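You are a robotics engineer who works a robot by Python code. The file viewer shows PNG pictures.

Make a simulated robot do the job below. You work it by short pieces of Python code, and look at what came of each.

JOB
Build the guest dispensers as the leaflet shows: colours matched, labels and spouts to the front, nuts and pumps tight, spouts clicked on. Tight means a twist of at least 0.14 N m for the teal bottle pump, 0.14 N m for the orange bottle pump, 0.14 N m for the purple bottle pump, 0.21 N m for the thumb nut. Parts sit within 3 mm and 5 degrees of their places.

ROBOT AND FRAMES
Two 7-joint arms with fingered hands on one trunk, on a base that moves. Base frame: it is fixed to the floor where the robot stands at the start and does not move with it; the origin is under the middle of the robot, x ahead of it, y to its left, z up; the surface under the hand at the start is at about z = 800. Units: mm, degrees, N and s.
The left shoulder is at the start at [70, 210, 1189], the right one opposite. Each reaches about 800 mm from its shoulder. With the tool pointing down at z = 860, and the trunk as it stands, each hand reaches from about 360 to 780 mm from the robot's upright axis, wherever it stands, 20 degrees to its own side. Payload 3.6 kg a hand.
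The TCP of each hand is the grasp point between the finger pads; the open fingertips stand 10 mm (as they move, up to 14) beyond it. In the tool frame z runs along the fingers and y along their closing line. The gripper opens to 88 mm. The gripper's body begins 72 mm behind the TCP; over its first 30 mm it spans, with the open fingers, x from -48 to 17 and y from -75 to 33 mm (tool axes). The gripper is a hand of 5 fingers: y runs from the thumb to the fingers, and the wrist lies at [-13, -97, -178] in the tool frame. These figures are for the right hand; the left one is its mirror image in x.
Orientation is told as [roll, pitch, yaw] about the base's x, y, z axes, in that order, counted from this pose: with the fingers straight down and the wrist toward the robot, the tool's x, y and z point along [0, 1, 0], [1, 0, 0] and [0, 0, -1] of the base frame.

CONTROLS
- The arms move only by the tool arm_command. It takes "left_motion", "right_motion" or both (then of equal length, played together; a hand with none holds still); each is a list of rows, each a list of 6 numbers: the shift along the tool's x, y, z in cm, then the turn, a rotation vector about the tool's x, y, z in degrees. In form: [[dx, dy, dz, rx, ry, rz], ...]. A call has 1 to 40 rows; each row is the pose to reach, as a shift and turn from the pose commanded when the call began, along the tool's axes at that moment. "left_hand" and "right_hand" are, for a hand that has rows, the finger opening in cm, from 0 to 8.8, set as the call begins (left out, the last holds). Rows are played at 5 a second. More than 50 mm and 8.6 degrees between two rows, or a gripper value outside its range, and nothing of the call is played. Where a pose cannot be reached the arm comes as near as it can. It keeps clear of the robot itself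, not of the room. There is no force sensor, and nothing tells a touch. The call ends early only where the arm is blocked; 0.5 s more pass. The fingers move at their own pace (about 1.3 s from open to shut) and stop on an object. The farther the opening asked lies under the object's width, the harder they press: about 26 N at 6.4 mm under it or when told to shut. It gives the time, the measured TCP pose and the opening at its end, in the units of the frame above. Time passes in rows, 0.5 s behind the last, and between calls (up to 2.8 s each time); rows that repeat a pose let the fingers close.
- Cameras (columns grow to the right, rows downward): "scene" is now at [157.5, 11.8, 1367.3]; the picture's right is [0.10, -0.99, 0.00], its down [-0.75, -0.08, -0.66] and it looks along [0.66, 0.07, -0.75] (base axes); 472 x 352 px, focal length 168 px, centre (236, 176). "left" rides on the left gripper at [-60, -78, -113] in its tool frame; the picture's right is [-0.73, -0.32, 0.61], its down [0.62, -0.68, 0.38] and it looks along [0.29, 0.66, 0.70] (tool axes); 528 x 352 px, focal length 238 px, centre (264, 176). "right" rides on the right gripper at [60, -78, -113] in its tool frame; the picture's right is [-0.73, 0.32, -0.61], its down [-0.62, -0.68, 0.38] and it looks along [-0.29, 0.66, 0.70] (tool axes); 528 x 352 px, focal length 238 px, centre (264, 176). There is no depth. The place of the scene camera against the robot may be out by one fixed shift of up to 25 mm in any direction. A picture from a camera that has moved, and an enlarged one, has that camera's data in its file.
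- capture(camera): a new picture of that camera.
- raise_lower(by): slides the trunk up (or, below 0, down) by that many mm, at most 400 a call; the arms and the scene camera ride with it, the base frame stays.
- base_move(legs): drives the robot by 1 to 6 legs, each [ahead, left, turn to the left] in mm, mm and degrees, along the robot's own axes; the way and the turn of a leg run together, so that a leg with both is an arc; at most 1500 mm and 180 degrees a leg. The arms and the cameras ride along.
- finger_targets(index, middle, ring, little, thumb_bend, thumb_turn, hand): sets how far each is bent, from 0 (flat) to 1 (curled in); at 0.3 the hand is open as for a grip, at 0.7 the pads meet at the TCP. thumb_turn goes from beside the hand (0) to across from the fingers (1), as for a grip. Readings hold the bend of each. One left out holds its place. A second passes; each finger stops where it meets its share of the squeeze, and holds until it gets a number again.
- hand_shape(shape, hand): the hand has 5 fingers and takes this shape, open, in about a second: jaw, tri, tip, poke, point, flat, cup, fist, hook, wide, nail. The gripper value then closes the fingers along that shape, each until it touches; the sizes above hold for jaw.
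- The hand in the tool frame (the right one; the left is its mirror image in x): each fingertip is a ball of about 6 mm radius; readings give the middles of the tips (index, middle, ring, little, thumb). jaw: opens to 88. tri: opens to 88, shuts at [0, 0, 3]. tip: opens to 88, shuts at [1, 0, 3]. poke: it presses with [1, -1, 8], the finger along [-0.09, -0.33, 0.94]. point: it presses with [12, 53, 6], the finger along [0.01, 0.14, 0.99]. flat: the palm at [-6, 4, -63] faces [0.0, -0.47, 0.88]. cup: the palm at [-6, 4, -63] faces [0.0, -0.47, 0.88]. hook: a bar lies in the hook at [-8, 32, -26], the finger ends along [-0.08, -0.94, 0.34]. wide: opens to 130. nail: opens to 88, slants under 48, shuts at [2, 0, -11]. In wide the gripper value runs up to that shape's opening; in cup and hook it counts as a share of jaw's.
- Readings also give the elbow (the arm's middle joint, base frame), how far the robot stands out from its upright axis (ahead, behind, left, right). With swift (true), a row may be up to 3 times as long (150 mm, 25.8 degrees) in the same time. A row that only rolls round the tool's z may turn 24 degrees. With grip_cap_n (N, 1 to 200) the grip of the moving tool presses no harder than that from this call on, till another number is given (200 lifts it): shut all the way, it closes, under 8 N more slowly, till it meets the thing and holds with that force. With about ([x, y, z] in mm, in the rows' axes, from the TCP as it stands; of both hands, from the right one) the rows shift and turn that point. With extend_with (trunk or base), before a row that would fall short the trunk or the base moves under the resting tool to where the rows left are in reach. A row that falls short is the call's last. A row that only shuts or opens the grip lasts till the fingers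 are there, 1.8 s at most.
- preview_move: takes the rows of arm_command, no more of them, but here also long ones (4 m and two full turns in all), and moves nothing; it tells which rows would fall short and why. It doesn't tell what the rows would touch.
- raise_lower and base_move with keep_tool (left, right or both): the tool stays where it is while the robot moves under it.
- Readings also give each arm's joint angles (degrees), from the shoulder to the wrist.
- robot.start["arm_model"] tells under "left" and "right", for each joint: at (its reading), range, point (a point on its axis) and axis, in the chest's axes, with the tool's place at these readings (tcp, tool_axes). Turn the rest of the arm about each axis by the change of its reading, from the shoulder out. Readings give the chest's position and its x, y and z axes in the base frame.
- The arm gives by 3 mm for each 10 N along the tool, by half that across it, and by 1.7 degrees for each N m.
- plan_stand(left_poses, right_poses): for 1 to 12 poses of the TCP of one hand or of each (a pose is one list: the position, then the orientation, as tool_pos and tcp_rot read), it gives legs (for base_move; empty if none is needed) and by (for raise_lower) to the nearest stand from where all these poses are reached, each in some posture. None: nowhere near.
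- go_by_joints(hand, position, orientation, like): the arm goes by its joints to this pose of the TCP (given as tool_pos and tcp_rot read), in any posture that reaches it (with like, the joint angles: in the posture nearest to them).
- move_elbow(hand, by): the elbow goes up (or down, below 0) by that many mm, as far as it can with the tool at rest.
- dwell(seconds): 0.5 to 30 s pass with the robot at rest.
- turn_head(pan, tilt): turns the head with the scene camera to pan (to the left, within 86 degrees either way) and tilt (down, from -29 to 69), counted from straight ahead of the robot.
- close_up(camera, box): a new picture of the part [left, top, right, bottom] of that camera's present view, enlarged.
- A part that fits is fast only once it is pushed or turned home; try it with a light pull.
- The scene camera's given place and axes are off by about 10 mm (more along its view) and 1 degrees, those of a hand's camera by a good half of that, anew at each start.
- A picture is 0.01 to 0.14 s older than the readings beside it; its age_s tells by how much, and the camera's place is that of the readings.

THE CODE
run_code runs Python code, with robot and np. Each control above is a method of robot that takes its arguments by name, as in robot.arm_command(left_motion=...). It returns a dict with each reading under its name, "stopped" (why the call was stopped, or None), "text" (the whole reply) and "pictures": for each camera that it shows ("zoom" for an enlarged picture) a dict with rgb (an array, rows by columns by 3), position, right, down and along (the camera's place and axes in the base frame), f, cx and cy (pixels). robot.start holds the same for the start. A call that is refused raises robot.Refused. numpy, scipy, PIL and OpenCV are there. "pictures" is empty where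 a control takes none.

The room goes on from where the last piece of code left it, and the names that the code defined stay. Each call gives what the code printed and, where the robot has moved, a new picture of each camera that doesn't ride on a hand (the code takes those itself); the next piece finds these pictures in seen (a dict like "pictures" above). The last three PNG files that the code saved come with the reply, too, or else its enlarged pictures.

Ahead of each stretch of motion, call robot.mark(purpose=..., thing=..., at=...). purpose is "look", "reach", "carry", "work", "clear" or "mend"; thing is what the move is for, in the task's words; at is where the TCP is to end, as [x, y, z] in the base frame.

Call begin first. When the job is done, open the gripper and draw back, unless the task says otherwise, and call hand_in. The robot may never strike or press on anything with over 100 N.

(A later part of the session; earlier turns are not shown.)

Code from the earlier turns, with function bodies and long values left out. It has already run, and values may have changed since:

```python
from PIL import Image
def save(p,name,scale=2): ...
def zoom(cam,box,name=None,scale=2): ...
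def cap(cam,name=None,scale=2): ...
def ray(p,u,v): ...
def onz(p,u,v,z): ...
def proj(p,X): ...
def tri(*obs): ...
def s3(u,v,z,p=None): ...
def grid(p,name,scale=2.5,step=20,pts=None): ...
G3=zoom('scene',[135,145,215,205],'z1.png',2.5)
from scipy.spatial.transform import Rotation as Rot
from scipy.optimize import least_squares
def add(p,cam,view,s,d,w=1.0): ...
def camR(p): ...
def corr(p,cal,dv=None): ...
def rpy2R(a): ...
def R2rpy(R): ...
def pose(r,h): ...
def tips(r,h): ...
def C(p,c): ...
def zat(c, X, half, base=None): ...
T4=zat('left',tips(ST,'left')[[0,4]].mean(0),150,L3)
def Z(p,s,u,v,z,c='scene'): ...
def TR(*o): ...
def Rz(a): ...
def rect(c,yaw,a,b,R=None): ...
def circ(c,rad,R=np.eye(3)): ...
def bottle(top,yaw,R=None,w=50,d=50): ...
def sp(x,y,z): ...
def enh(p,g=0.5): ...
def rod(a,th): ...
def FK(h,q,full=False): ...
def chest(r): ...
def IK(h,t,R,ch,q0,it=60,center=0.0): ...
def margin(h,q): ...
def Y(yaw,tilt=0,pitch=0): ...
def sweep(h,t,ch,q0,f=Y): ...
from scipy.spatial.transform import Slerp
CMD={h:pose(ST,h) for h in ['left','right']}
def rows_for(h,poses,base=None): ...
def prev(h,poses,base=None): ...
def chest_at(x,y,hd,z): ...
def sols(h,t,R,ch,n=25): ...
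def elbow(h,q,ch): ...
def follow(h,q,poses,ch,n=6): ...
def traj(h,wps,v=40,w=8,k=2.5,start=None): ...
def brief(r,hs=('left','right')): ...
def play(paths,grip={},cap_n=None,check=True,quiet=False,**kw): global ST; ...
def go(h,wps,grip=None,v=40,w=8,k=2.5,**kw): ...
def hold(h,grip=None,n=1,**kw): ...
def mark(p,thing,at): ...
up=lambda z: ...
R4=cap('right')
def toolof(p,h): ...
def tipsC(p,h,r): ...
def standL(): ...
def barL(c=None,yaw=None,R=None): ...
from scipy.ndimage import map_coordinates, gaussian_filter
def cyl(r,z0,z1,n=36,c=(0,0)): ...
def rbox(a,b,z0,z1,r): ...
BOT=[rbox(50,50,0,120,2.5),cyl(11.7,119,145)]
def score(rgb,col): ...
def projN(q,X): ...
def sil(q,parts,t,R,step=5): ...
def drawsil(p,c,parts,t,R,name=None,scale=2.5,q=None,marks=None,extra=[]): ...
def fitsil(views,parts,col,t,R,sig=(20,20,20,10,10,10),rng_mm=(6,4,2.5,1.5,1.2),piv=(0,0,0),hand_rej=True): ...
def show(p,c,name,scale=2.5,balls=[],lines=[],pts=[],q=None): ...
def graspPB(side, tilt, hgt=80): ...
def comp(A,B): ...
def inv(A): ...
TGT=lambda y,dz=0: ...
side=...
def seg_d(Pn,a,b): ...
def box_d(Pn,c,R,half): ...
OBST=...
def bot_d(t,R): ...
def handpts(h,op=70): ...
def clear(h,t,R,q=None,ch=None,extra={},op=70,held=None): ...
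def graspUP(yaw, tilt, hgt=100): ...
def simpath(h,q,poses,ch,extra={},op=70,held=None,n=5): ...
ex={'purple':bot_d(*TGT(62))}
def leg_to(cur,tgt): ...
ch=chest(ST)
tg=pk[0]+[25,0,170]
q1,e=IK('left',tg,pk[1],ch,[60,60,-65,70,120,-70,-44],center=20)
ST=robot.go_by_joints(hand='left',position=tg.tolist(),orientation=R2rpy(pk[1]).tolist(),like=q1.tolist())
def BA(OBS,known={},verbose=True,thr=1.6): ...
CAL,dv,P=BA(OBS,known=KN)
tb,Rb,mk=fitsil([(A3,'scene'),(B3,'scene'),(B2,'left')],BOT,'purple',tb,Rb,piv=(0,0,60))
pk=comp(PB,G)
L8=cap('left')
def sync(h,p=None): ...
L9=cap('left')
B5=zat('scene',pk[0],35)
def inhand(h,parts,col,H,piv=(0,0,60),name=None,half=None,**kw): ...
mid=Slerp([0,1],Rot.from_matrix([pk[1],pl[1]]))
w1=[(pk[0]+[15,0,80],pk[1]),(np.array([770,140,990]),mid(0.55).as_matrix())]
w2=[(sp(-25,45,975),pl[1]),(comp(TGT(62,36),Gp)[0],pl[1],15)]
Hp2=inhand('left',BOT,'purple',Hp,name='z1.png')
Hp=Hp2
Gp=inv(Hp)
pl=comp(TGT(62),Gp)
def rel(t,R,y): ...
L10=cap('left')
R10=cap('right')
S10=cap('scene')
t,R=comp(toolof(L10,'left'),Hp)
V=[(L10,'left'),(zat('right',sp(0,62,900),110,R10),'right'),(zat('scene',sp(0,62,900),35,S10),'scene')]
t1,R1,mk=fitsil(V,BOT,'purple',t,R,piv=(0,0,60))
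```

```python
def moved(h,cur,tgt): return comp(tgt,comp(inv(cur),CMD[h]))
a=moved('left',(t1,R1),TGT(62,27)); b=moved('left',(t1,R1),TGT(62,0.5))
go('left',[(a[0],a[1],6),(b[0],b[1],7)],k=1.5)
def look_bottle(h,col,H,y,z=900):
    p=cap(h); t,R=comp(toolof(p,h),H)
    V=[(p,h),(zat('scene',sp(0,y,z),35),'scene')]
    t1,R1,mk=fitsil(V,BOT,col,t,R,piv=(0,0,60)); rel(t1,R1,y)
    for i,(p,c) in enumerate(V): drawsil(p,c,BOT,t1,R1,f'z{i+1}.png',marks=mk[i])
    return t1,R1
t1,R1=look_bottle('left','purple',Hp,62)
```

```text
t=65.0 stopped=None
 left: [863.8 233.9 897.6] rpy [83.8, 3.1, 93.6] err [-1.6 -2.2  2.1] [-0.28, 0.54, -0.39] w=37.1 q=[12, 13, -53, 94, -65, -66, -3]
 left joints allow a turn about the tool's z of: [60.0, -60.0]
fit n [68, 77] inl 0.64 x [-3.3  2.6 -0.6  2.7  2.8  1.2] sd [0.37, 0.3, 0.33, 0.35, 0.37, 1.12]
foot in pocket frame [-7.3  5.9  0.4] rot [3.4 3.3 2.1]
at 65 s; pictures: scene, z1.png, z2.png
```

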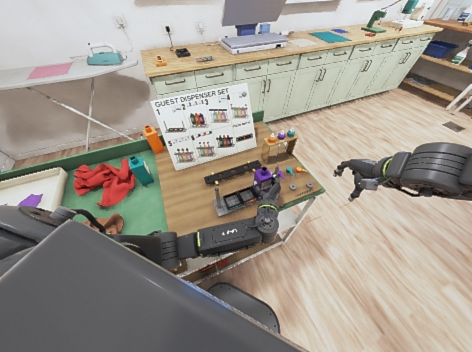

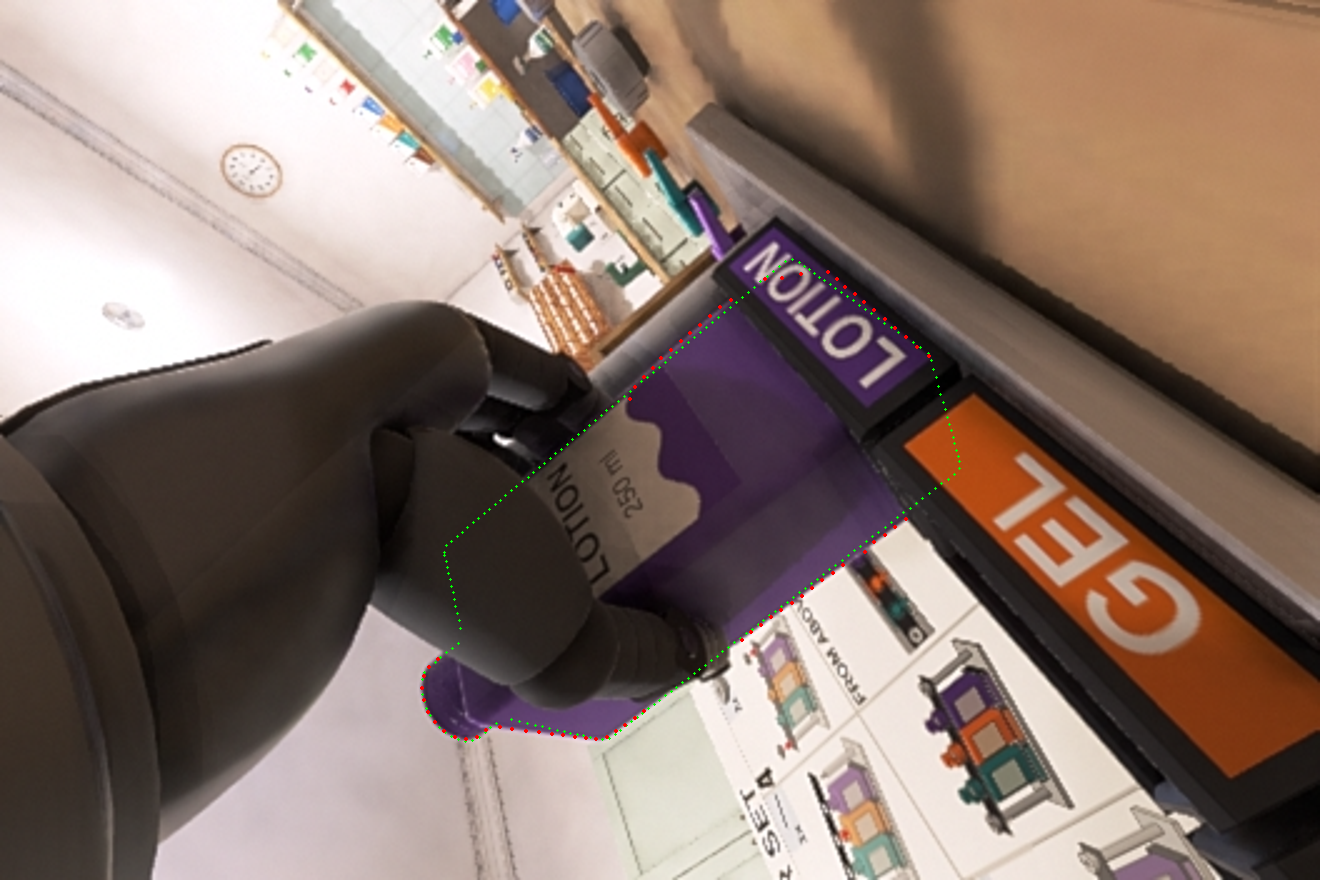

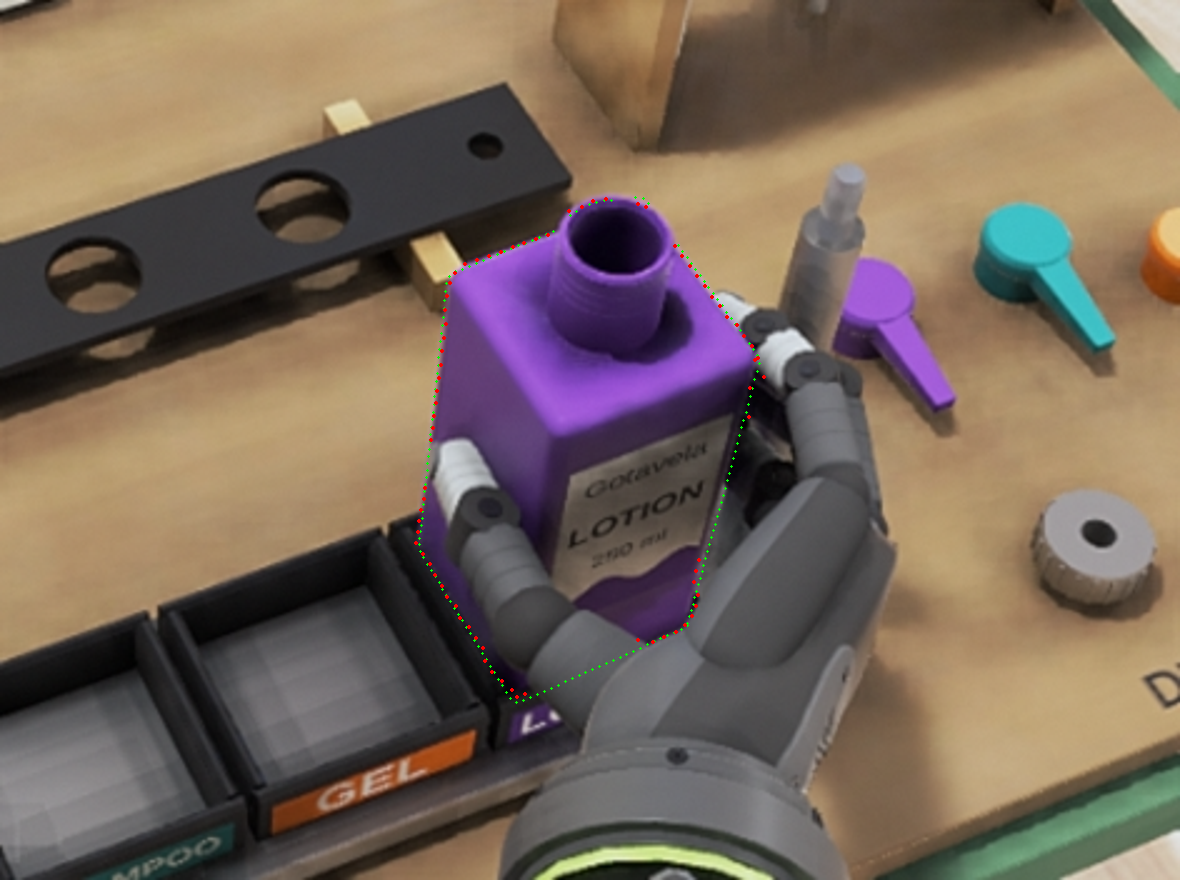

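```python
def graspUP(yaw,tilt,hgt=103,s=7):
    R=Y(yaw,tilt); lat=Y(yaw)[:,0]; return np.array([0,0,hgt])-s*lat,R
ko=P['ko'];kt=P['kt']
OB=fitsil([(G3,'scene'),(zat('scene',ko-up(70),25),'scene'),(T4,'left')],BOT,'orange',ko-up(145),Rz(101),sig=(3,3,1,.3,.3,10),piv=(0,0,140))[:2]
TB=fitsil([(G3,'scene'),(zat('scene',kt-up(70),28),'scene'),(T4,'left'),(R4,'right')],BOT,'teal',kt-up(145),Rz(95),sig=(3,3,1,.3,.3,10),piv=(0,0,140))[:2]
for B in (OB,TB): print(B[0],Rot.from_matrix(B[1]).as_euler('xyz',degrees=True))
G3_=graspUP(0,28); pk3=comp(OB,G3_)
t,R=CMD['left']
wA=[(t+[3,-2,30],R,15),(t+[8,-5,105],R,25),(np.array([770,140,1020]),mid(0.55).as_matrix()),(np.array([680,-40,1040]),mid(0.22).as_matrix()),(pk3[0]+[120,-50,90],pk3[1])]
print(prev('left',traj('left',wA)))
simpath('left',np.array(ST['left_joint angles']),[w[:2] for w in wA]+[(pk3[0]+[35,-12,62],pk3[1]),pk3],chest(ST),{'purple':bot_d(*TGT(62)),'teal':bot_d(*TB)},op=62)
```

```text
fit n [48, 93, 28] inl 0.74 x [ 5.4  0.5  1.2 -0.5  4.4  4. ] sd [2.27, 0.52, 1.36, 0.22, 0.44, 0.42]
fit n [79, 131, 45, 36] inl 0.76 x [ 0.6  0.1  2.  -0.3  1.   2.5] sd [1.18, 0.49, 0.89, 0.16, 0.37, 0.43]
[ 433.  -135.2  812.1] [  4.4  -0.5 105. ]
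[ 609.9 -202.9  800.6] [ 1.1  0.2 97.5]
left hand would fall short: row 12, 13, 14, 15, 16, 17, 18, 19, 20, 21, 22, 23, 24 (row 12: joint 6 at its end (1 is at the shoulder); short by 25.0 mm and 8.0 degrees; another posture of the arm reaches the last pose; with extend_with the robot looks for a place from which the rows are in reach)
left fingertips at the last pose, as now bent (base frame): [[562.0, -156.0, 1002.0], [551.0, -159.0, 1010.0], [541.0, -162.0, 1020.0], [537.0, -165.0, 1036.0], [573.0, -211.0, 1005.0]]
   [868. 234. 925.] err 0 marg 22 (2, 'purple') [3, 3, -39, 99, -70, -55, -14] elbow [1074. -140.  947.]
   [ 873.  231. 1000.] err 0 marg 23 (2, 'purple') [3, 0, -37, 112, -63, -58, -32] elbow [1086. -128.  948.]
   [ 770  140 1020] err 99 marg 3 (22, 'purple') [10, -20, 11, 126, -8, -78, -80] elbow [1116.  -42.  972.]
   [ 680  -40 1040] err 169 marg 3 (70, 'PL') [126, 11, 133, 99, -100, -69, -143] elbow [ 868.  -40. 1411.]
   [ 568. -182. 1004.] err 0 marg 4 (55, 'teal') [103, 17, 117, 96, -53, -77, -167] elbow [ 821.  -48. 1306.]
   [ 483. -144.  976.] err 0 marg 4 (6, 'leaflet') [82, 18, 105, 69, -38, -74, -142] elbow [ 818.  -50. 1208.]
   [ 448. -132.  914.] err 0 marg 7 (10, 'leaflet') [58, 25, 81, 44, -7, -66, -122] elbow [ 829. -113. 1116.]
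at 65 s; pictures: scene, 138_zoom.png, 140_zoom.png
```

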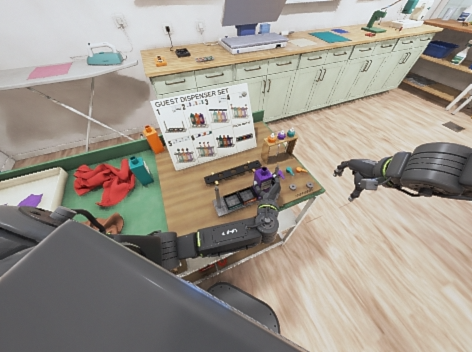

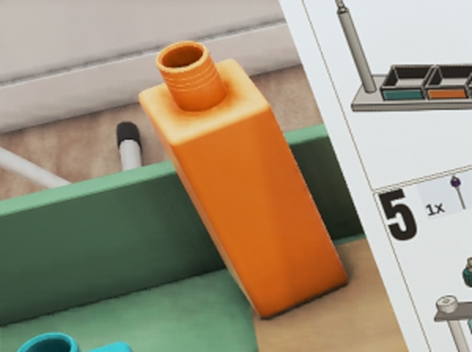

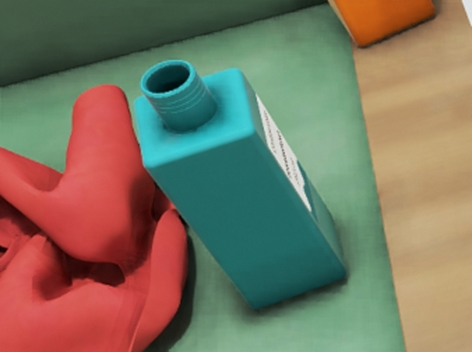

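```python
def fitsil(views,parts,col,t,R,sig=(20,20,20,10,10,10),rng_mm=(6,4,2.5,1.5,1.2),piv=(0,0,0),keep=None,quiet=False,gmin=0.3):
    t0,R0_=np.array(t,float),R; x=np.zeros(6); piv=np.array(piv,float)
    def T(x):
        Rr=Rot.from_rotvec(np.radians(x[3:])).as_matrix()@R0_; return t0+R0_@piv+x[:3]-Rr@piv,Rr
    pre=[]
    for vw in views:
        p,c=vw[:2]; q=vw[2] if len(vw)>2 else C(p,c)
        rgb=gaussian_filter(p['rgb'].astype(float),(0.7,0.7,0)); pre.append((q,score(rgb,col) if isinstance(col,str) else col(rgb),rgb))
    for rm in rng_mm:
        t,R=T(x); M=[]
        for q,sc,rgb in pre:
            ppm=q['f']/((t+R@piv-q['position'])@q['along']); N=max(3,rm*ppm); ss=np.arange(-N,N+.01,.5); m=[]; H,W=sc.shape
            for Xo,u,n in sil(q,parts,t,R):
                if not(4<u[0]<W-4 and 4<u[1]<H-4) or (keep and not keep(Xo)): continue
                f=lambda im,s: map_coordinates(im,[u[1]+n[1]*s-.5,u[0]+n[0]*s-.5],order=1,mode='nearest')
                g=f(sc,ss-2)-f(sc,ss+2); k=g.argmax()
                if g[k]<gmin: continue
                s2=ss[k]+np.arange(-2,2.01,.25); gg=sum((f(rgb[...,j],s2-.7)-f(rgb[...,j],s2+.7))**2 for j in range(3)); s=(s2*gg**2).sum()/((gg**2).sum()+1e-9)
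                m.append((Xo,u+n*s,n))
            M.append((q,np.array([a[0] for a in m]).reshape(-1,3),np.array([a[1] for a in m]).reshape(-1,2),np.array([a[2] for a in m]).reshape(-1,2),ppm))
        def res(x):
            t,R=T(x); e=np.concatenate([((projN(q,t+X@R.T)-U)*Nn).sum(1)/max(0.8,0.25*ppm,rm*ppm/6) for q,X,U,Nn,ppm in M])
            return np.r_[np.sign(e)*np.sqrt(np.log1p(e**2)),x/np.array(sig)*2]
        s=least_squares(res,x); x=s.x
    t,R=T(x); sd=np.sqrt(np.diag(np.linalg.pinv(s.jac.T@s.jac)))*2
    if not quiet: print('fit n',[len(m[1]) for m in M],'inl',round(float((np.abs(s.fun)<1.1).mean()),2),'x',np.round(x,1),'sd',np.round(sd,2).tolist())
    return t,R,[list(m[2]) for m in M]
def score(rgb,col):
    x=rgb.astype(float)+8; r_,g,b=x[...,0],x[...,1],x[...,2]; s=(r_+g+b)/3+10
    if col=='purple': v=(np.minimum(r_*1.2,b)-g*1.1)/s/0.3
    if col=='teal': v=(np.minimum(g,b*1.05)-r_*1.15)/s/0.4
    if col=='orange': v=((r_-b)/s-0.2)/1.1
    return np.clip(v,0,1)
O1=zat('scene',ko-up(70),25);O2=zat('scene',kt-up(70),28)
a=fitsil([(G3,'scene'),(O1,'scene'),(T4,'left')],BOT,'orange',np.r_[ko[:2],811.5],Rz(101),sig=(3,3,.5,.1,.1,10),piv=(0,0,140),gmin=0.2); OB=a[:2]
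im1=drawsil(O1,'scene',BOT,*OB,marks=a[2][1],scale=1.6)
a=fitsil([(G3,'scene'),(O2,'scene'),(T4,'left'),(R4,'right')],BOT,'teal',np.r_[kt[:2],799.5],Rz(95),sig=(3,3,.5,.1,.1,10),piv=(0,0,140)); TB=a[:2]
side([im1,drawsil(O2,'scene',BOT,*TB,marks=a[2][1],scale=1.6)],'z1.png')
for B in (OB,TB): print(B[0],Rot.from_matrix(B[1]).as_euler('xyz',degrees=True))
pk3=comp(OB,G3_); ch=chest(ST)
def jline(h,q0,q1,ch,ex={},op=70,n=9):
    for s in np.linspace(0,1,n):
        q=q0+(q1-q0)*s; t,R=FK(h,q); t=ch[0]+ch[1]@t;R=ch[1]@R; print('  ',np.round(t),clear(h,t,R,q,ch,ex,op=op))
t,R=CMD['left']; qa,e=IK('left',t+[45,-10,100],R,ch,ST['left_joint angles'])
tg=pk3[0]+[130,-60,110]; qb,e=IK('left',tg,pk3[1],ch,[70,55,-75,70,110,-60,-40],center=15); print(np.round(qa),np.round(qb),e)
ex={'purple':bot_d(*TGT(62)),'teal':bot_d(*TB)}
jline('left',qa,qb,ch,ex)
q=simpath('left',qb,[(pk3[0]+[35,-15,62],pk3[1]),pk3,(pk3[0]+[20,-20,50],pk3[1]),(pk3[0]+[200,-40,120],Rz(-20)@pk3[1]),comp(TGT(0,150),G3_),comp(TGT(0),G3_)],ch,ex,op=68)
```

```text
fit n [58, 131, 32] inl 0.67 x [-0.6 -0.6  0.1  0.   0.   4.7] sd [0.69, 0.19, 0.44, 0.08, 0.1, 0.27]
fit n [80, 133, 46, 36] inl 0.71 x [-1.3 -0.7 -0.1 -0.   0.1  2.6] sd [0.47, 0.22, 0.38, 0.08, 0.09, 0.36]
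Traceback (most recent call last):
  File "code46", line 39, in <module>
    side([im1,drawsil(O2,'scene',BOT,*TB,marks=a[2][1],scale=1.6)],'z1.png')
    ~~~~^^^^^^^^^^^^^^^^^^^^^^^^^^^^^^^^^^^^^^^^^^^^^^^^^^^^^^^^^^^^^^^^^^^^
TypeError: 'int' object is not callable
at 65 s; pictures: 144_zoom.png, 146_zoom.png
```

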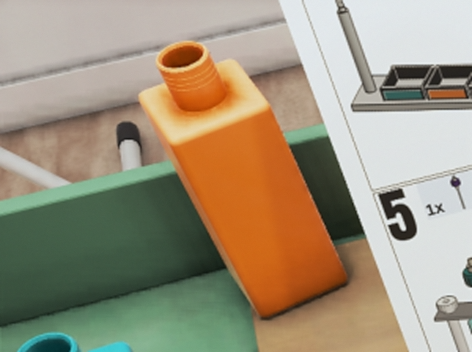

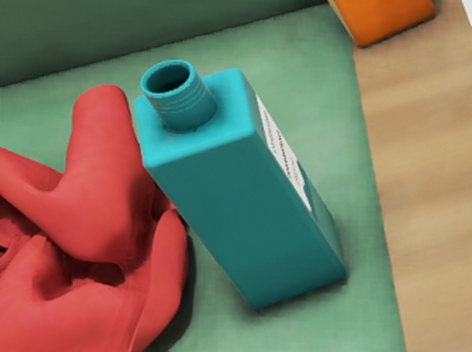

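```python
def sbs(ims,name):
    W=sum(i.width for i in ims);H=max(i.height for i in ims); o=Image.new('RGB',(W,H));x=0
    for i in ims: o.paste(i,(x,0)); x+=i.width
    o.save(name)
sbs([im1,drawsil(O2,'scene',BOT,*TB,marks=a[2][1],scale=1.6)],'z1.png')
for B in (OB,TB): print(B[0],Rot.from_matrix(B[1]).as_euler('xyz',degrees=True))
pk3=comp(OB,G3_); ch=chest(ST)
def jline(h,q0,q1,ch,ex={},op=70,n=9):
    for s in np.linspace(0,1,n):
        q=q0+(q1-q0)*s; t,R=FK(h,q); t=ch[0]+ch[1]@t;R=ch[1]@R; print('  ',np.round(t),clear(h,t,R,q,ch,ex,op=op))
t,R=CMD['left']; qa,e=IK('left',t+[45,-10,100],R,ch,ST['left_joint angles'])
tg=pk3[0]+[130,-60,110]; qb,e=IK('left',tg,pk3[1],ch,[70,55,-75,70,110,-60,-40],center=15); print(np.round(qa),np.round(qb),e)
ex={'purple':bot_d(*TGT(62)),'teal':bot_d(*TB)}
jline('left',qa,qb,ch,ex)
q=simpath('left',qb,[(pk3[0]+[35,-15,62],pk3[1]),pk3,(pk3[0]+[20,-20,50],pk3[1]),(pk3[0]+[200,-40,120],Rz(-20)@pk3[1]),comp(TGT(0,150),G3_),comp(TGT(0),G3_)],ch,ex,op=68)
```

```text
[ 437.5 -134.7  811.6] [  0.   -0.  105.7]
[ 610.3 -202.9  799.4] [ 0.1 -0.  97.6]
[ 11.   9. -54. 113. -61. -76. -22.] [ 63. 104. -82.  96. 104. -26. -54.] 0.0040091414586198
   [910. 226. 995.] (34, 'purple')
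   [879. 234. 939.] (4, 'purple')
   [833. 210. 890.] (-21, 'purple')
   [777. 161. 858.] (-20, 'PL')
   [720.  94. 852.] (6, 'table')
   [670.  21. 870.] (26, 'table')
   [630. -51. 908.] (38, 'leaflet')
   [ 599. -120.  961.] (28, 'leaflet')
   [ 574. -193. 1025.] (75, 'teal')
   [ 479. -148.  977.] err 0 marg 47 (10, 'leaflet') [52, 81, -67, 64, 111, -32, -69] elbow [ 838. -326. 1216.]
   [ 444. -133.  915.] err 0 marg 34 (16, 'leaflet') [43, 59, -36, 36, 99, -42, -87] elbow [ 822. -247. 1145.]
   [ 464. -153.  965.] err 0 marg 37 (26, 'leaflet') [29, 69, -23, 55, 93, -44, -72] elbow [ 840. -306. 1161.]
   [ 644. -173. 1035.] err 0 marg 30 (19, 'leaflet') [66, 111, -85, 106, 125, -32, -85] elbow [ 940. -429. 1290.]
   [ 867.  167. 1076.] err 0 marg 11 (103, 'PL') [78, 57, -77, 103, 123, -70, -102] elbow [ 795. -199. 1219.]
   [867. 167. 926.] err 0 marg 14 (21, 'purple') [58, 52, -75, 94, 113, -62, -115] elbow [ 811. -192. 1147.]
at 65 s; pictures: z1.png
```

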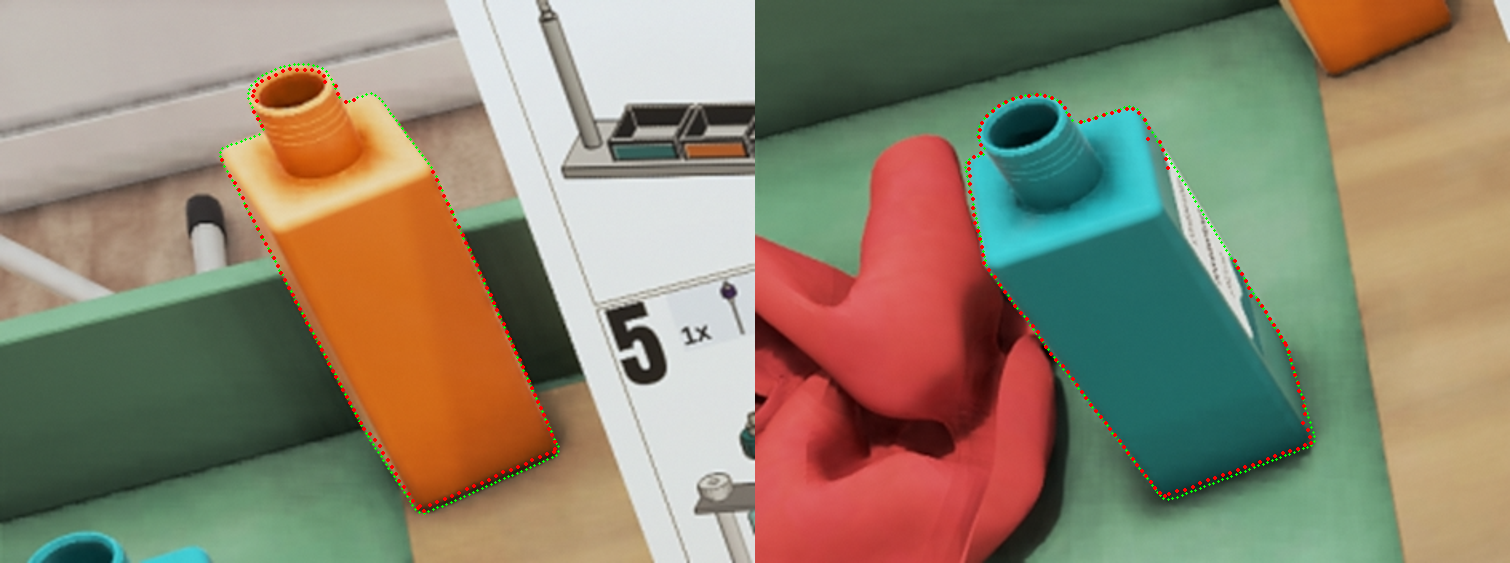

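```python
def pclear(h,path,ex={},op=70,held=None,skip=0): return min((clear(h,t,R,None,None,ex,op,held)+(i,) for i,(t,R) in enumerate(path) if i>=skip))
t,R=CMD['left']; M=lambda s: mid(s).as_matrix()
for z1_,z2_,m1,m2 in [(950,985,.75,.35),(940,975,.7,.35),(960,1000,.8,.4),(930,960,.7,.3)]:
    wA=[(t+[50,-2,12],R,18),(np.array([912,165,z1_]),M(0.95)),(np.array([810,135,z2_]),M(m1)),(np.array([730,40,z2_+10]),M(m2)),(tg,pk3[1])]
    pth=traj('left',wA,v=35); print(len(pth),pclear('left',pth,ex,62,skip=4),prev('left',pth)[:260])
```

```text
25 (5, 'purple', 6) every row is in reach
left fingertips at the last pose, as now bent (base frame): [[569.0, -166.0, 1022.0], [557.0, -169.0, 1029.0], [547.0, -173.0, 1038.0], [541.0, -176.0, 1054.0], [581.0, -221.0, 1026.0]]
24 (7, 'purple', 5) every row is in reach
left fingertips at the last pose, as now bent (base frame): [[569.0, -166.0, 1022.0], [557.0, -169.0, 1029.0], [547.0, -173.0, 1038.0], [541.0, -176.0, 1054.0], [581.0, -221.0, 1026.0]]
25 (8, 'purple', 6) every row is in reach
left fingertips at the last pose, as now bent (base frame): [[569.0, -166.0, 1022.0], [557.0, -169.0, 1029.0], [547.0, -173.0, 1038.0], [541.0, -176.0, 1054.0], [581.0, -221.0, 1026.0]]
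25 (4, 'purple', 5) every row is in reach
left fingertips at the last pose, as now bent (base frame): [[569.0, -166.0, 1022.0], [557.0, -169.0, 1029.0], [547.0, -173.0, 1038.0], [541.0, -176.0, 1054.0], [581.0, -221.0, 1026.0]]
at 65 s; pictures: scene
```

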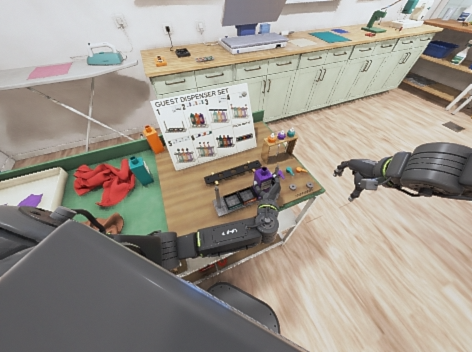

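```python
wA=[(t+[62,-2,12],R,16),(np.array([925,160,950]),M(0.95)),(np.array([812,128,992]),M(.77)),(np.array([730,40,1005]),M(.38)),(tg,pk3[1])]
pth=traj('left',wA,v=35); print(len(pth),pclear('left',pth,ex,62,skip=4))
mark('clear','purple bottle',t+[62,-2,12])
play({'left':[CMD['left']]*2+pth[:6]},{'left':62},quiet=True)
mark('reach','orange bottle',pk3[0])
play({'left':pth[6:]},{'left':72})
L11=cap('left');drawsil(L11,'left',BOT,*OB,'z1.png',extra=bottle(kt,97.6))
B6=zat('scene',sp(0,0,890),50); drawsil(B6,'scene',BOT,*TGT(62),'z2.png',extra=standL())
```

```text
26 (17, 'purple', 4)
t=73.2 stopped=None
 left: [ 573.1 -191.9 1027.7] rpy [28.4, 0.2, 105.8] err [-1.2  0.9  3.1] [-0.31, 0.3, 0.08] w=73.8 q=[-23, 58, 44, 97, 71, -65, -55]
 left joints allow a turn about the tool's z of: [160.0, -290.0]
at 73 s; pictures: scene, z1.png, z2.png
```

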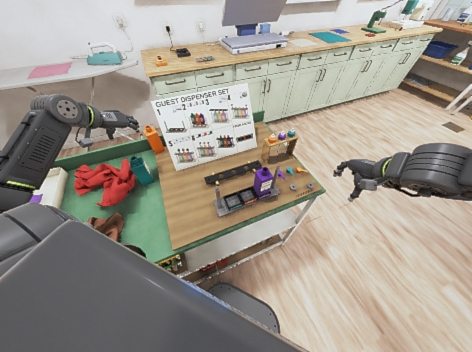

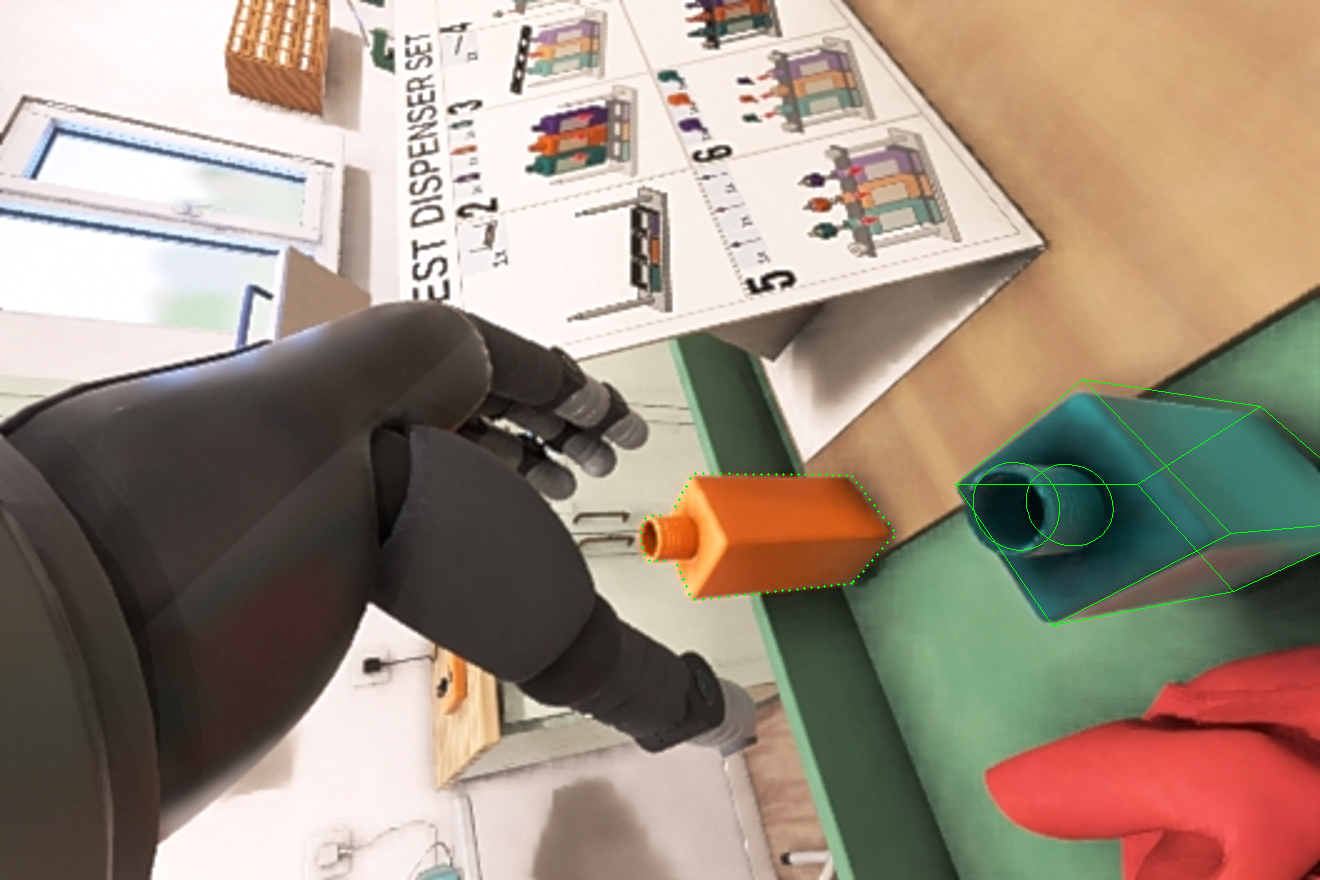

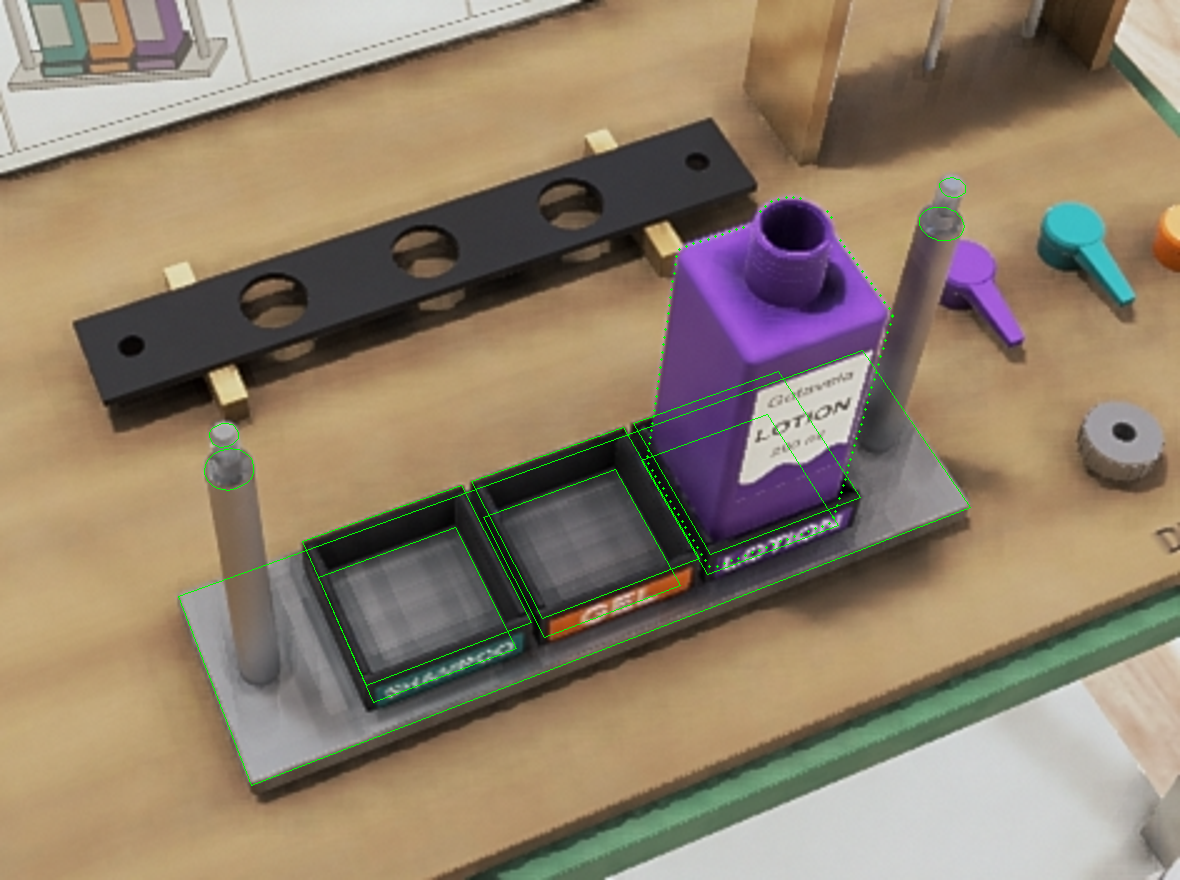

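```python
print(ST['left_elbow'],sync('left',L11))
S_=handpts('left',72)
for off in ([0,0,0],[35,-15,62],[15,-25,62],[10,-8,30],[60,-50,80]):
    Pn=pk3[0]+off+S_[:,:3]@pk3[1].T; d=OBST['leaflet'](Pn)-S_[:,3]; i=d.argmin(); d2=bot_d(*OB)(Pn)-S_[:,3]; j=d2.argmin(); print(off,round(d[i]),S_[i],Pn[i],'bottle',round(d2[j]),S_[j])
```

```text
[930.0, -381.1, 1111.1] [-2.4  1.4  3.1]
[0, 0, 0] 34 [ -5.   0. -90.  14.] [ 489.3 -120.2  991.7] bottle 10 [ -0. -42.   2.   7.]
[35, -15, 62] 9 [ -5.  50. -48.   8.] [ 491.7  -92.4 1016.6] bottle 22 [ 9. 42.  2.  6.]
[15, -25, 62] 27 [ -5.  50. -48.   8.] [ 471.7 -102.4 1016.6] bottle 11 [-5. 42.  2.  6.]
[10, -8, 30] 26 [ -5.  24. -72.  10.] [ 484.6 -107.3 1005.8] bottle 5 [-5. 42.  2.  6.]
[60, -50, 80] 45 [ -5.  52. -20.   7.] [ 503.5 -129.  1009.9] bottle 45 [23. 42.  2.  6.]
at 73 s; pictures: none, as the robot has not moved
```

```python
wB=[(pk3[0]+[55,-48,80],pk3[1],30),(pk3[0]+[14,-16,60],pk3[1],20),(pk3[0]+[2,-1,30],pk3[1],12),(pk3[0],pk3[1],12)]
pth=traj('left',wB,k=2); print(pclear('left',pth,{'o':bot_d(*OB),'t':bot_d(*TB)},72))
place3=comp(TGT(0),G3_)
wC=[(pk3[0]+[3,-8,30],pk3[1],15),(pk3[0]+[40,-55,80],pk3[1],25),(pk3[0]+[200,-60,170],Rz(-20)@pk3[1]),(sp(-70,-10,1060),place3[1]),(place3[0]+up(120),place3[1]),place3]
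print(prev('left',[w[:2] for w in wB+wC]))
play({'left':pth})
L12=cap('left');a=fitsil([(L12,'left'),(O1,'scene')],BOT,'orange',*OB,sig=(3,3,1,.1,.1,3),piv=(0,0,100),gmin=0.2);drawsil(L12,'left',BOT,a[0],a[1],'z1.png',marks=a[2][0])
show(zat('scene',pk3[0]+up(30),30),'scene','z2.png',balls=[(x,5) for x in tips(ST,'left')])
```

```text
(10, 'o', 9)
every row is in reach
left fingertips at the last pose, as now bent (base frame): [[911.0, 164.0, 921.0], [910.0, 176.0, 928.0], [910.0, 187.0, 939.0], [911.0, 192.0, 956.0], [826.0, 166.0, 925.0]]
t=76.1 stopped=None
 left: [ 446.5 -135.   914.5] rpy [27.9, -0.1, 105.6] err [ 2.2 -2.2 -0.1] [0.11, -0.1, -0.12] w=73.8 q=[34, 53, -4, 41, 74, -50, -84]
 left joints allow a turn about the tool's z of: [10.0, -150.0]
fit n [72, 125] inl 0.81 x [0.2 0.1 1.8 0.  0.  0. ] sd [0.32, 0.11, 0.39, 0.08, 0.1, 0.27]
at 76 s; pictures: scene, z1.png, z2.png
```

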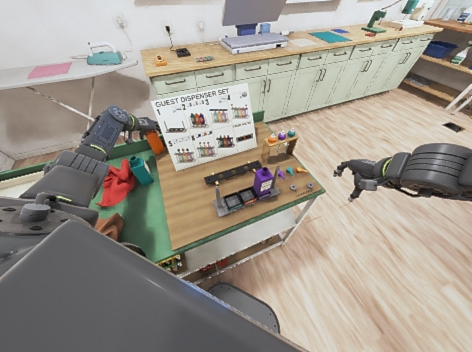

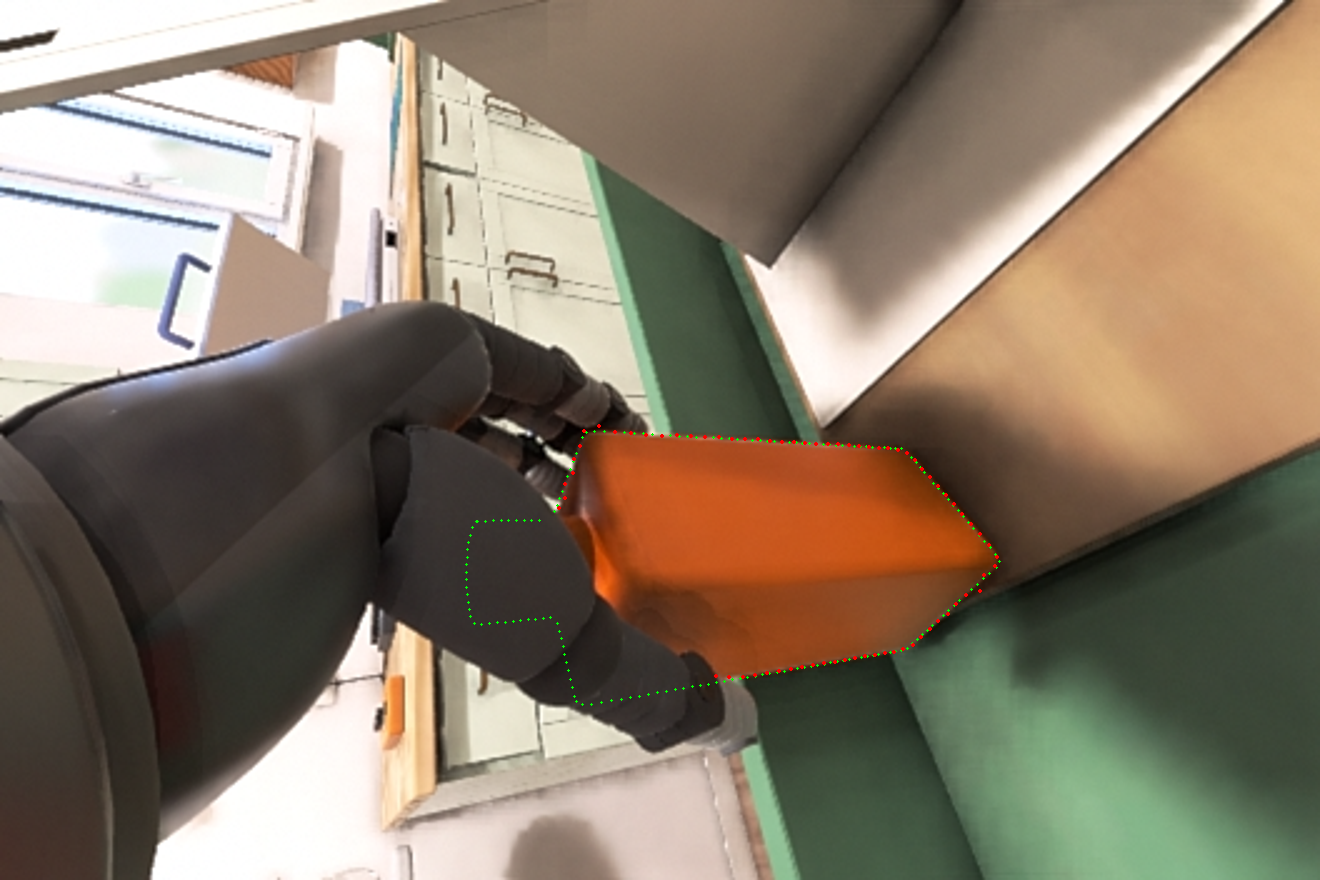

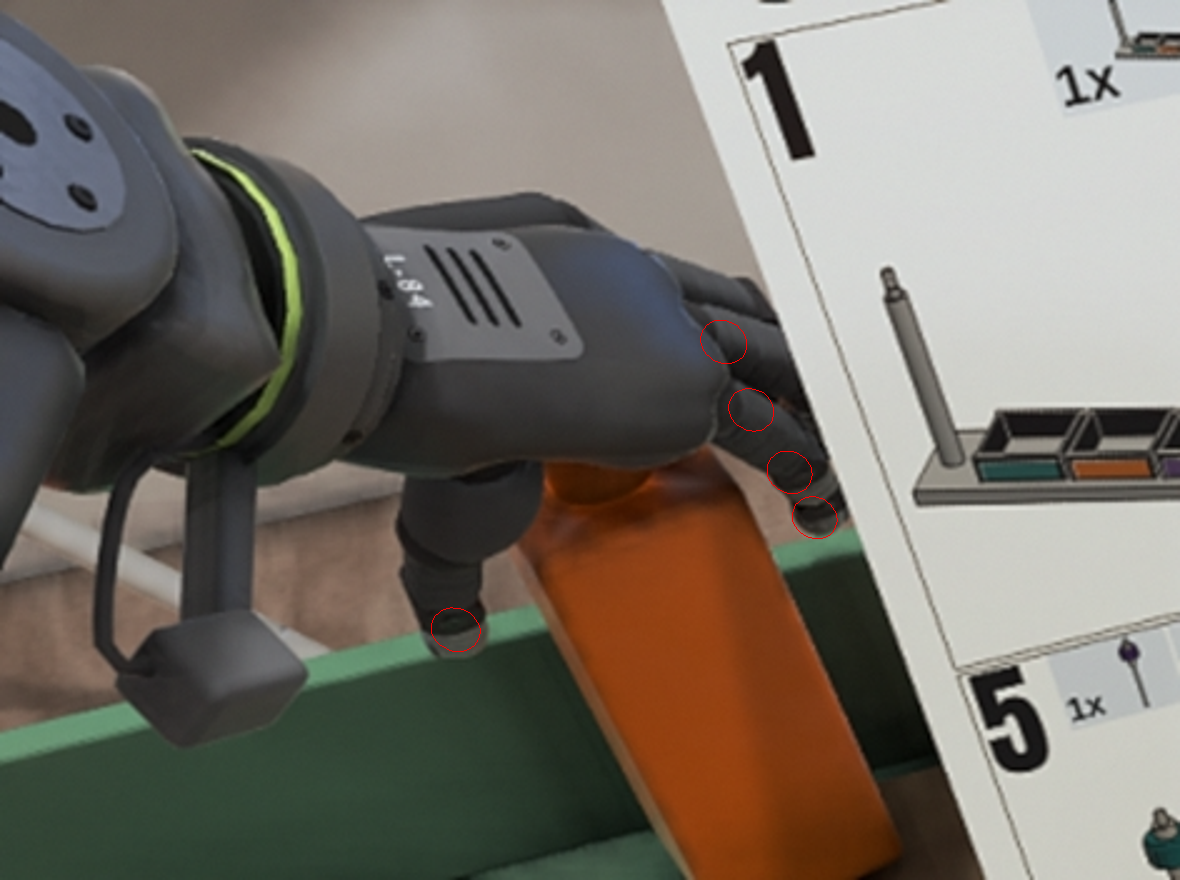

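```python
print(sync('left',L12))
play({'left':[pk3]*6},{'left':0},quiet=True); print(ST['left_fingertips'])
mark('carry','orange bottle',place3[0])
go('left',[(pk3[0]+[2,-4,20],pk3[1])],v=10,k=1.5); print(ST['left_fingertips'])
Ho=inhand('left',BOT,'orange',inv(G3_),name='z1.png',gmin=0.2)
```

```text
[ 1.8 -1.  -0.4]
[[-4.8, 27.3, 4.4], [9.1, 27.1, 3.9], [23.3, 26.6, 0.4], [35.8, 22.0, -10.5], [-1.3, -30.8, 3.6]]
t=79.4 stopped=None
 left: [ 446.1 -137.1  934.1] rpy [27.8, -0.1, 105.6] err [-0.2 -0.3 -0.5] [0.14, -0.2, -0.12] w=36.2 q=[32, 55, -4, 45, 74, -52, -80]
 left joints allow a turn about the tool's z of: [20.0, -160.0]
[[-4.8, 27.5, 3.2], [8.8, 26.0, 3.8], [23.5, 25.9, -0.5], [36.3, 21.6, -10.1], [-1.8, -30.0, 2.8]]
fit n [79] inl 0.98 x [ 0.  -1.1  1.4  0.9 -0.6  3.1] sd [0.67, 0.35, 0.63, 0.35, 0.68, 1.15]
in hand [-13.1  -1.   40.1] turned [ 0.8 -0.9 -3.1]
at 79 s; pictures: scene, z1.png
```

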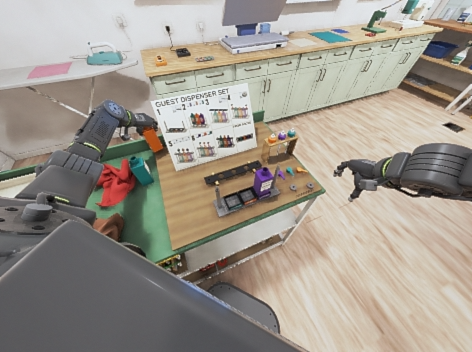

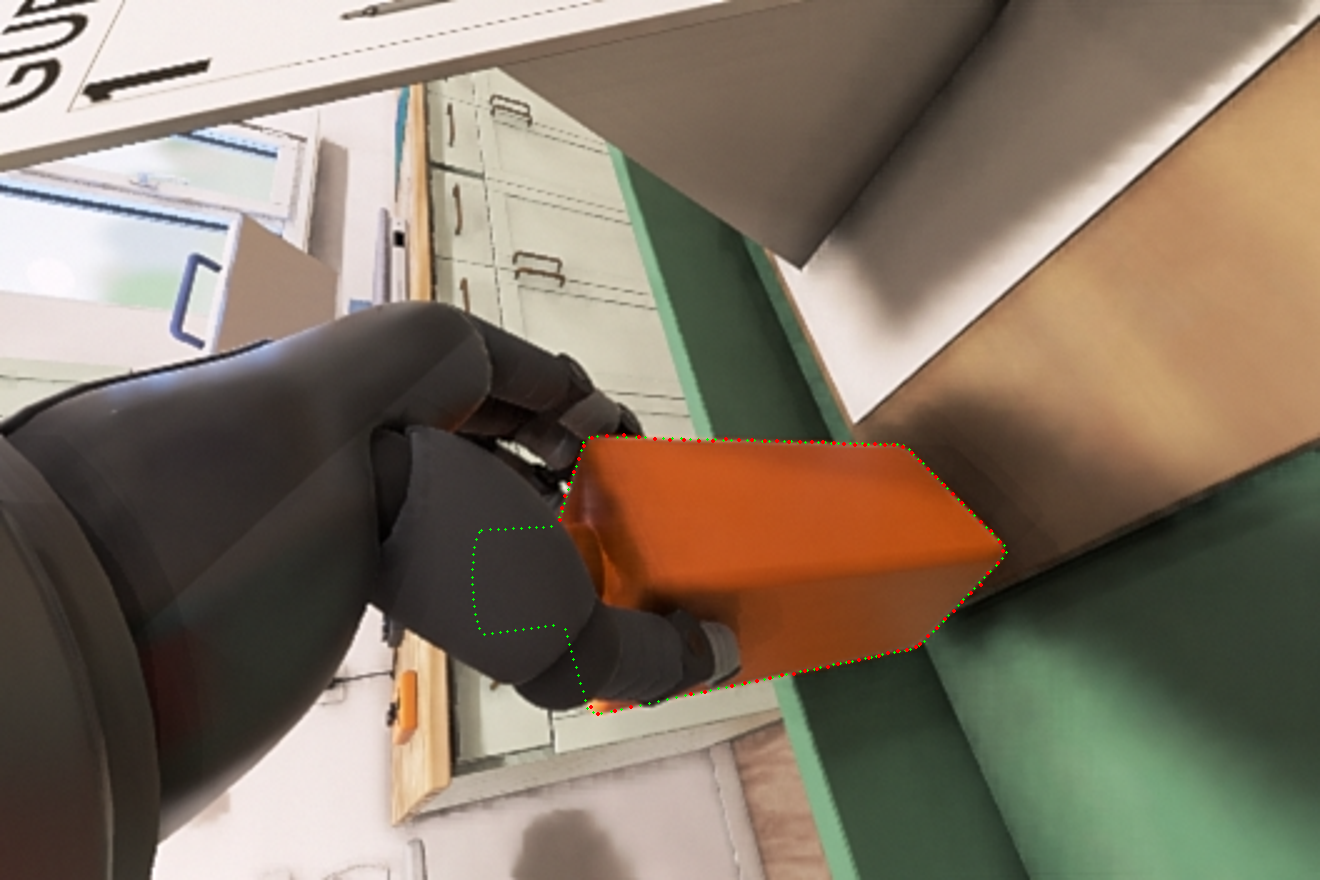

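```python
Go=inv(Ho); place3=comp(TGT(0),Go); hov=comp(TGT(0,36),Go)
heldO=(Ho[0]+BOT[0][::5]@Ho[1].T)
t,R=CMD['left']
wC=[(t+[20,-45,50],R,22),(np.array([545,-190,1075]),Rz(-8)@R),(np.array([680,-120,1080]),Rz(-40)@R),(np.array([790,100,1050]),Rz(12)@hov[1]),(hov[0]+[-25,-3,55],hov[1],25),(hov[0],hov[1],15)]
pth=traj('left',wC,v=32,w=7); print(len(pth),pclear('left',pth,{'p':bot_d(*TGT(62)),'t':bot_d(*TB)},50,heldO))
play({'left':pth})
def hover_bottle(h,col,H,y,z=900,keep=None):
    p=cap(h); t,R=comp(toolof(p,h),H)
    V=[(p,h),(zat('scene',sp(0,y,z),35),'scene'),(zat('right',sp(0,y,z),120),'right')]
    t1,R1,mk=fitsil(V[:2],BOT,col,t,R,piv=(0,0,60),sig=(4,4,4,2,2,2),rng_mm=(4,2.5,1.5,1.2),keep=keep,gmin=0.2); rel(t1,R1,y)
    for i,(p,c) in enumerate(V): drawsil(p,c,BOT,t1,R1,f'z{i+1}.png',marks=mk[i] if i<2 else None,extra=standL())
    return t1,R1
t1,R1=hover_bottle('left','orange',Ho,0)
```

```text
30 (12, 'p', 28)
t=86.5 stopped=None
 left: [867.8 165.6 960.6] rpy [28.7, 1.0, -1.3] err [ 0.  -1.  -0.4] [-0.12, 0.24, 0.26] w=36.1 q=[55, 53, -66, 99, 110, -68, -112]
 left joints allow a turn about the tool's z of: [170.0, -70.0]
fit n [80, 67] inl 0.95 x [-1.   0.6  0.1  0.4 -0.4 -1.5] sd [0.16, 0.17, 0.37, 0.25, 0.24, 0.58]
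foot in pocket frame [-1.4 -0.3 35.2] rot [ 0.3 -0.3 -1.4]
at 87 s; pictures: scene, z1.png, z2.png, z3.png
```

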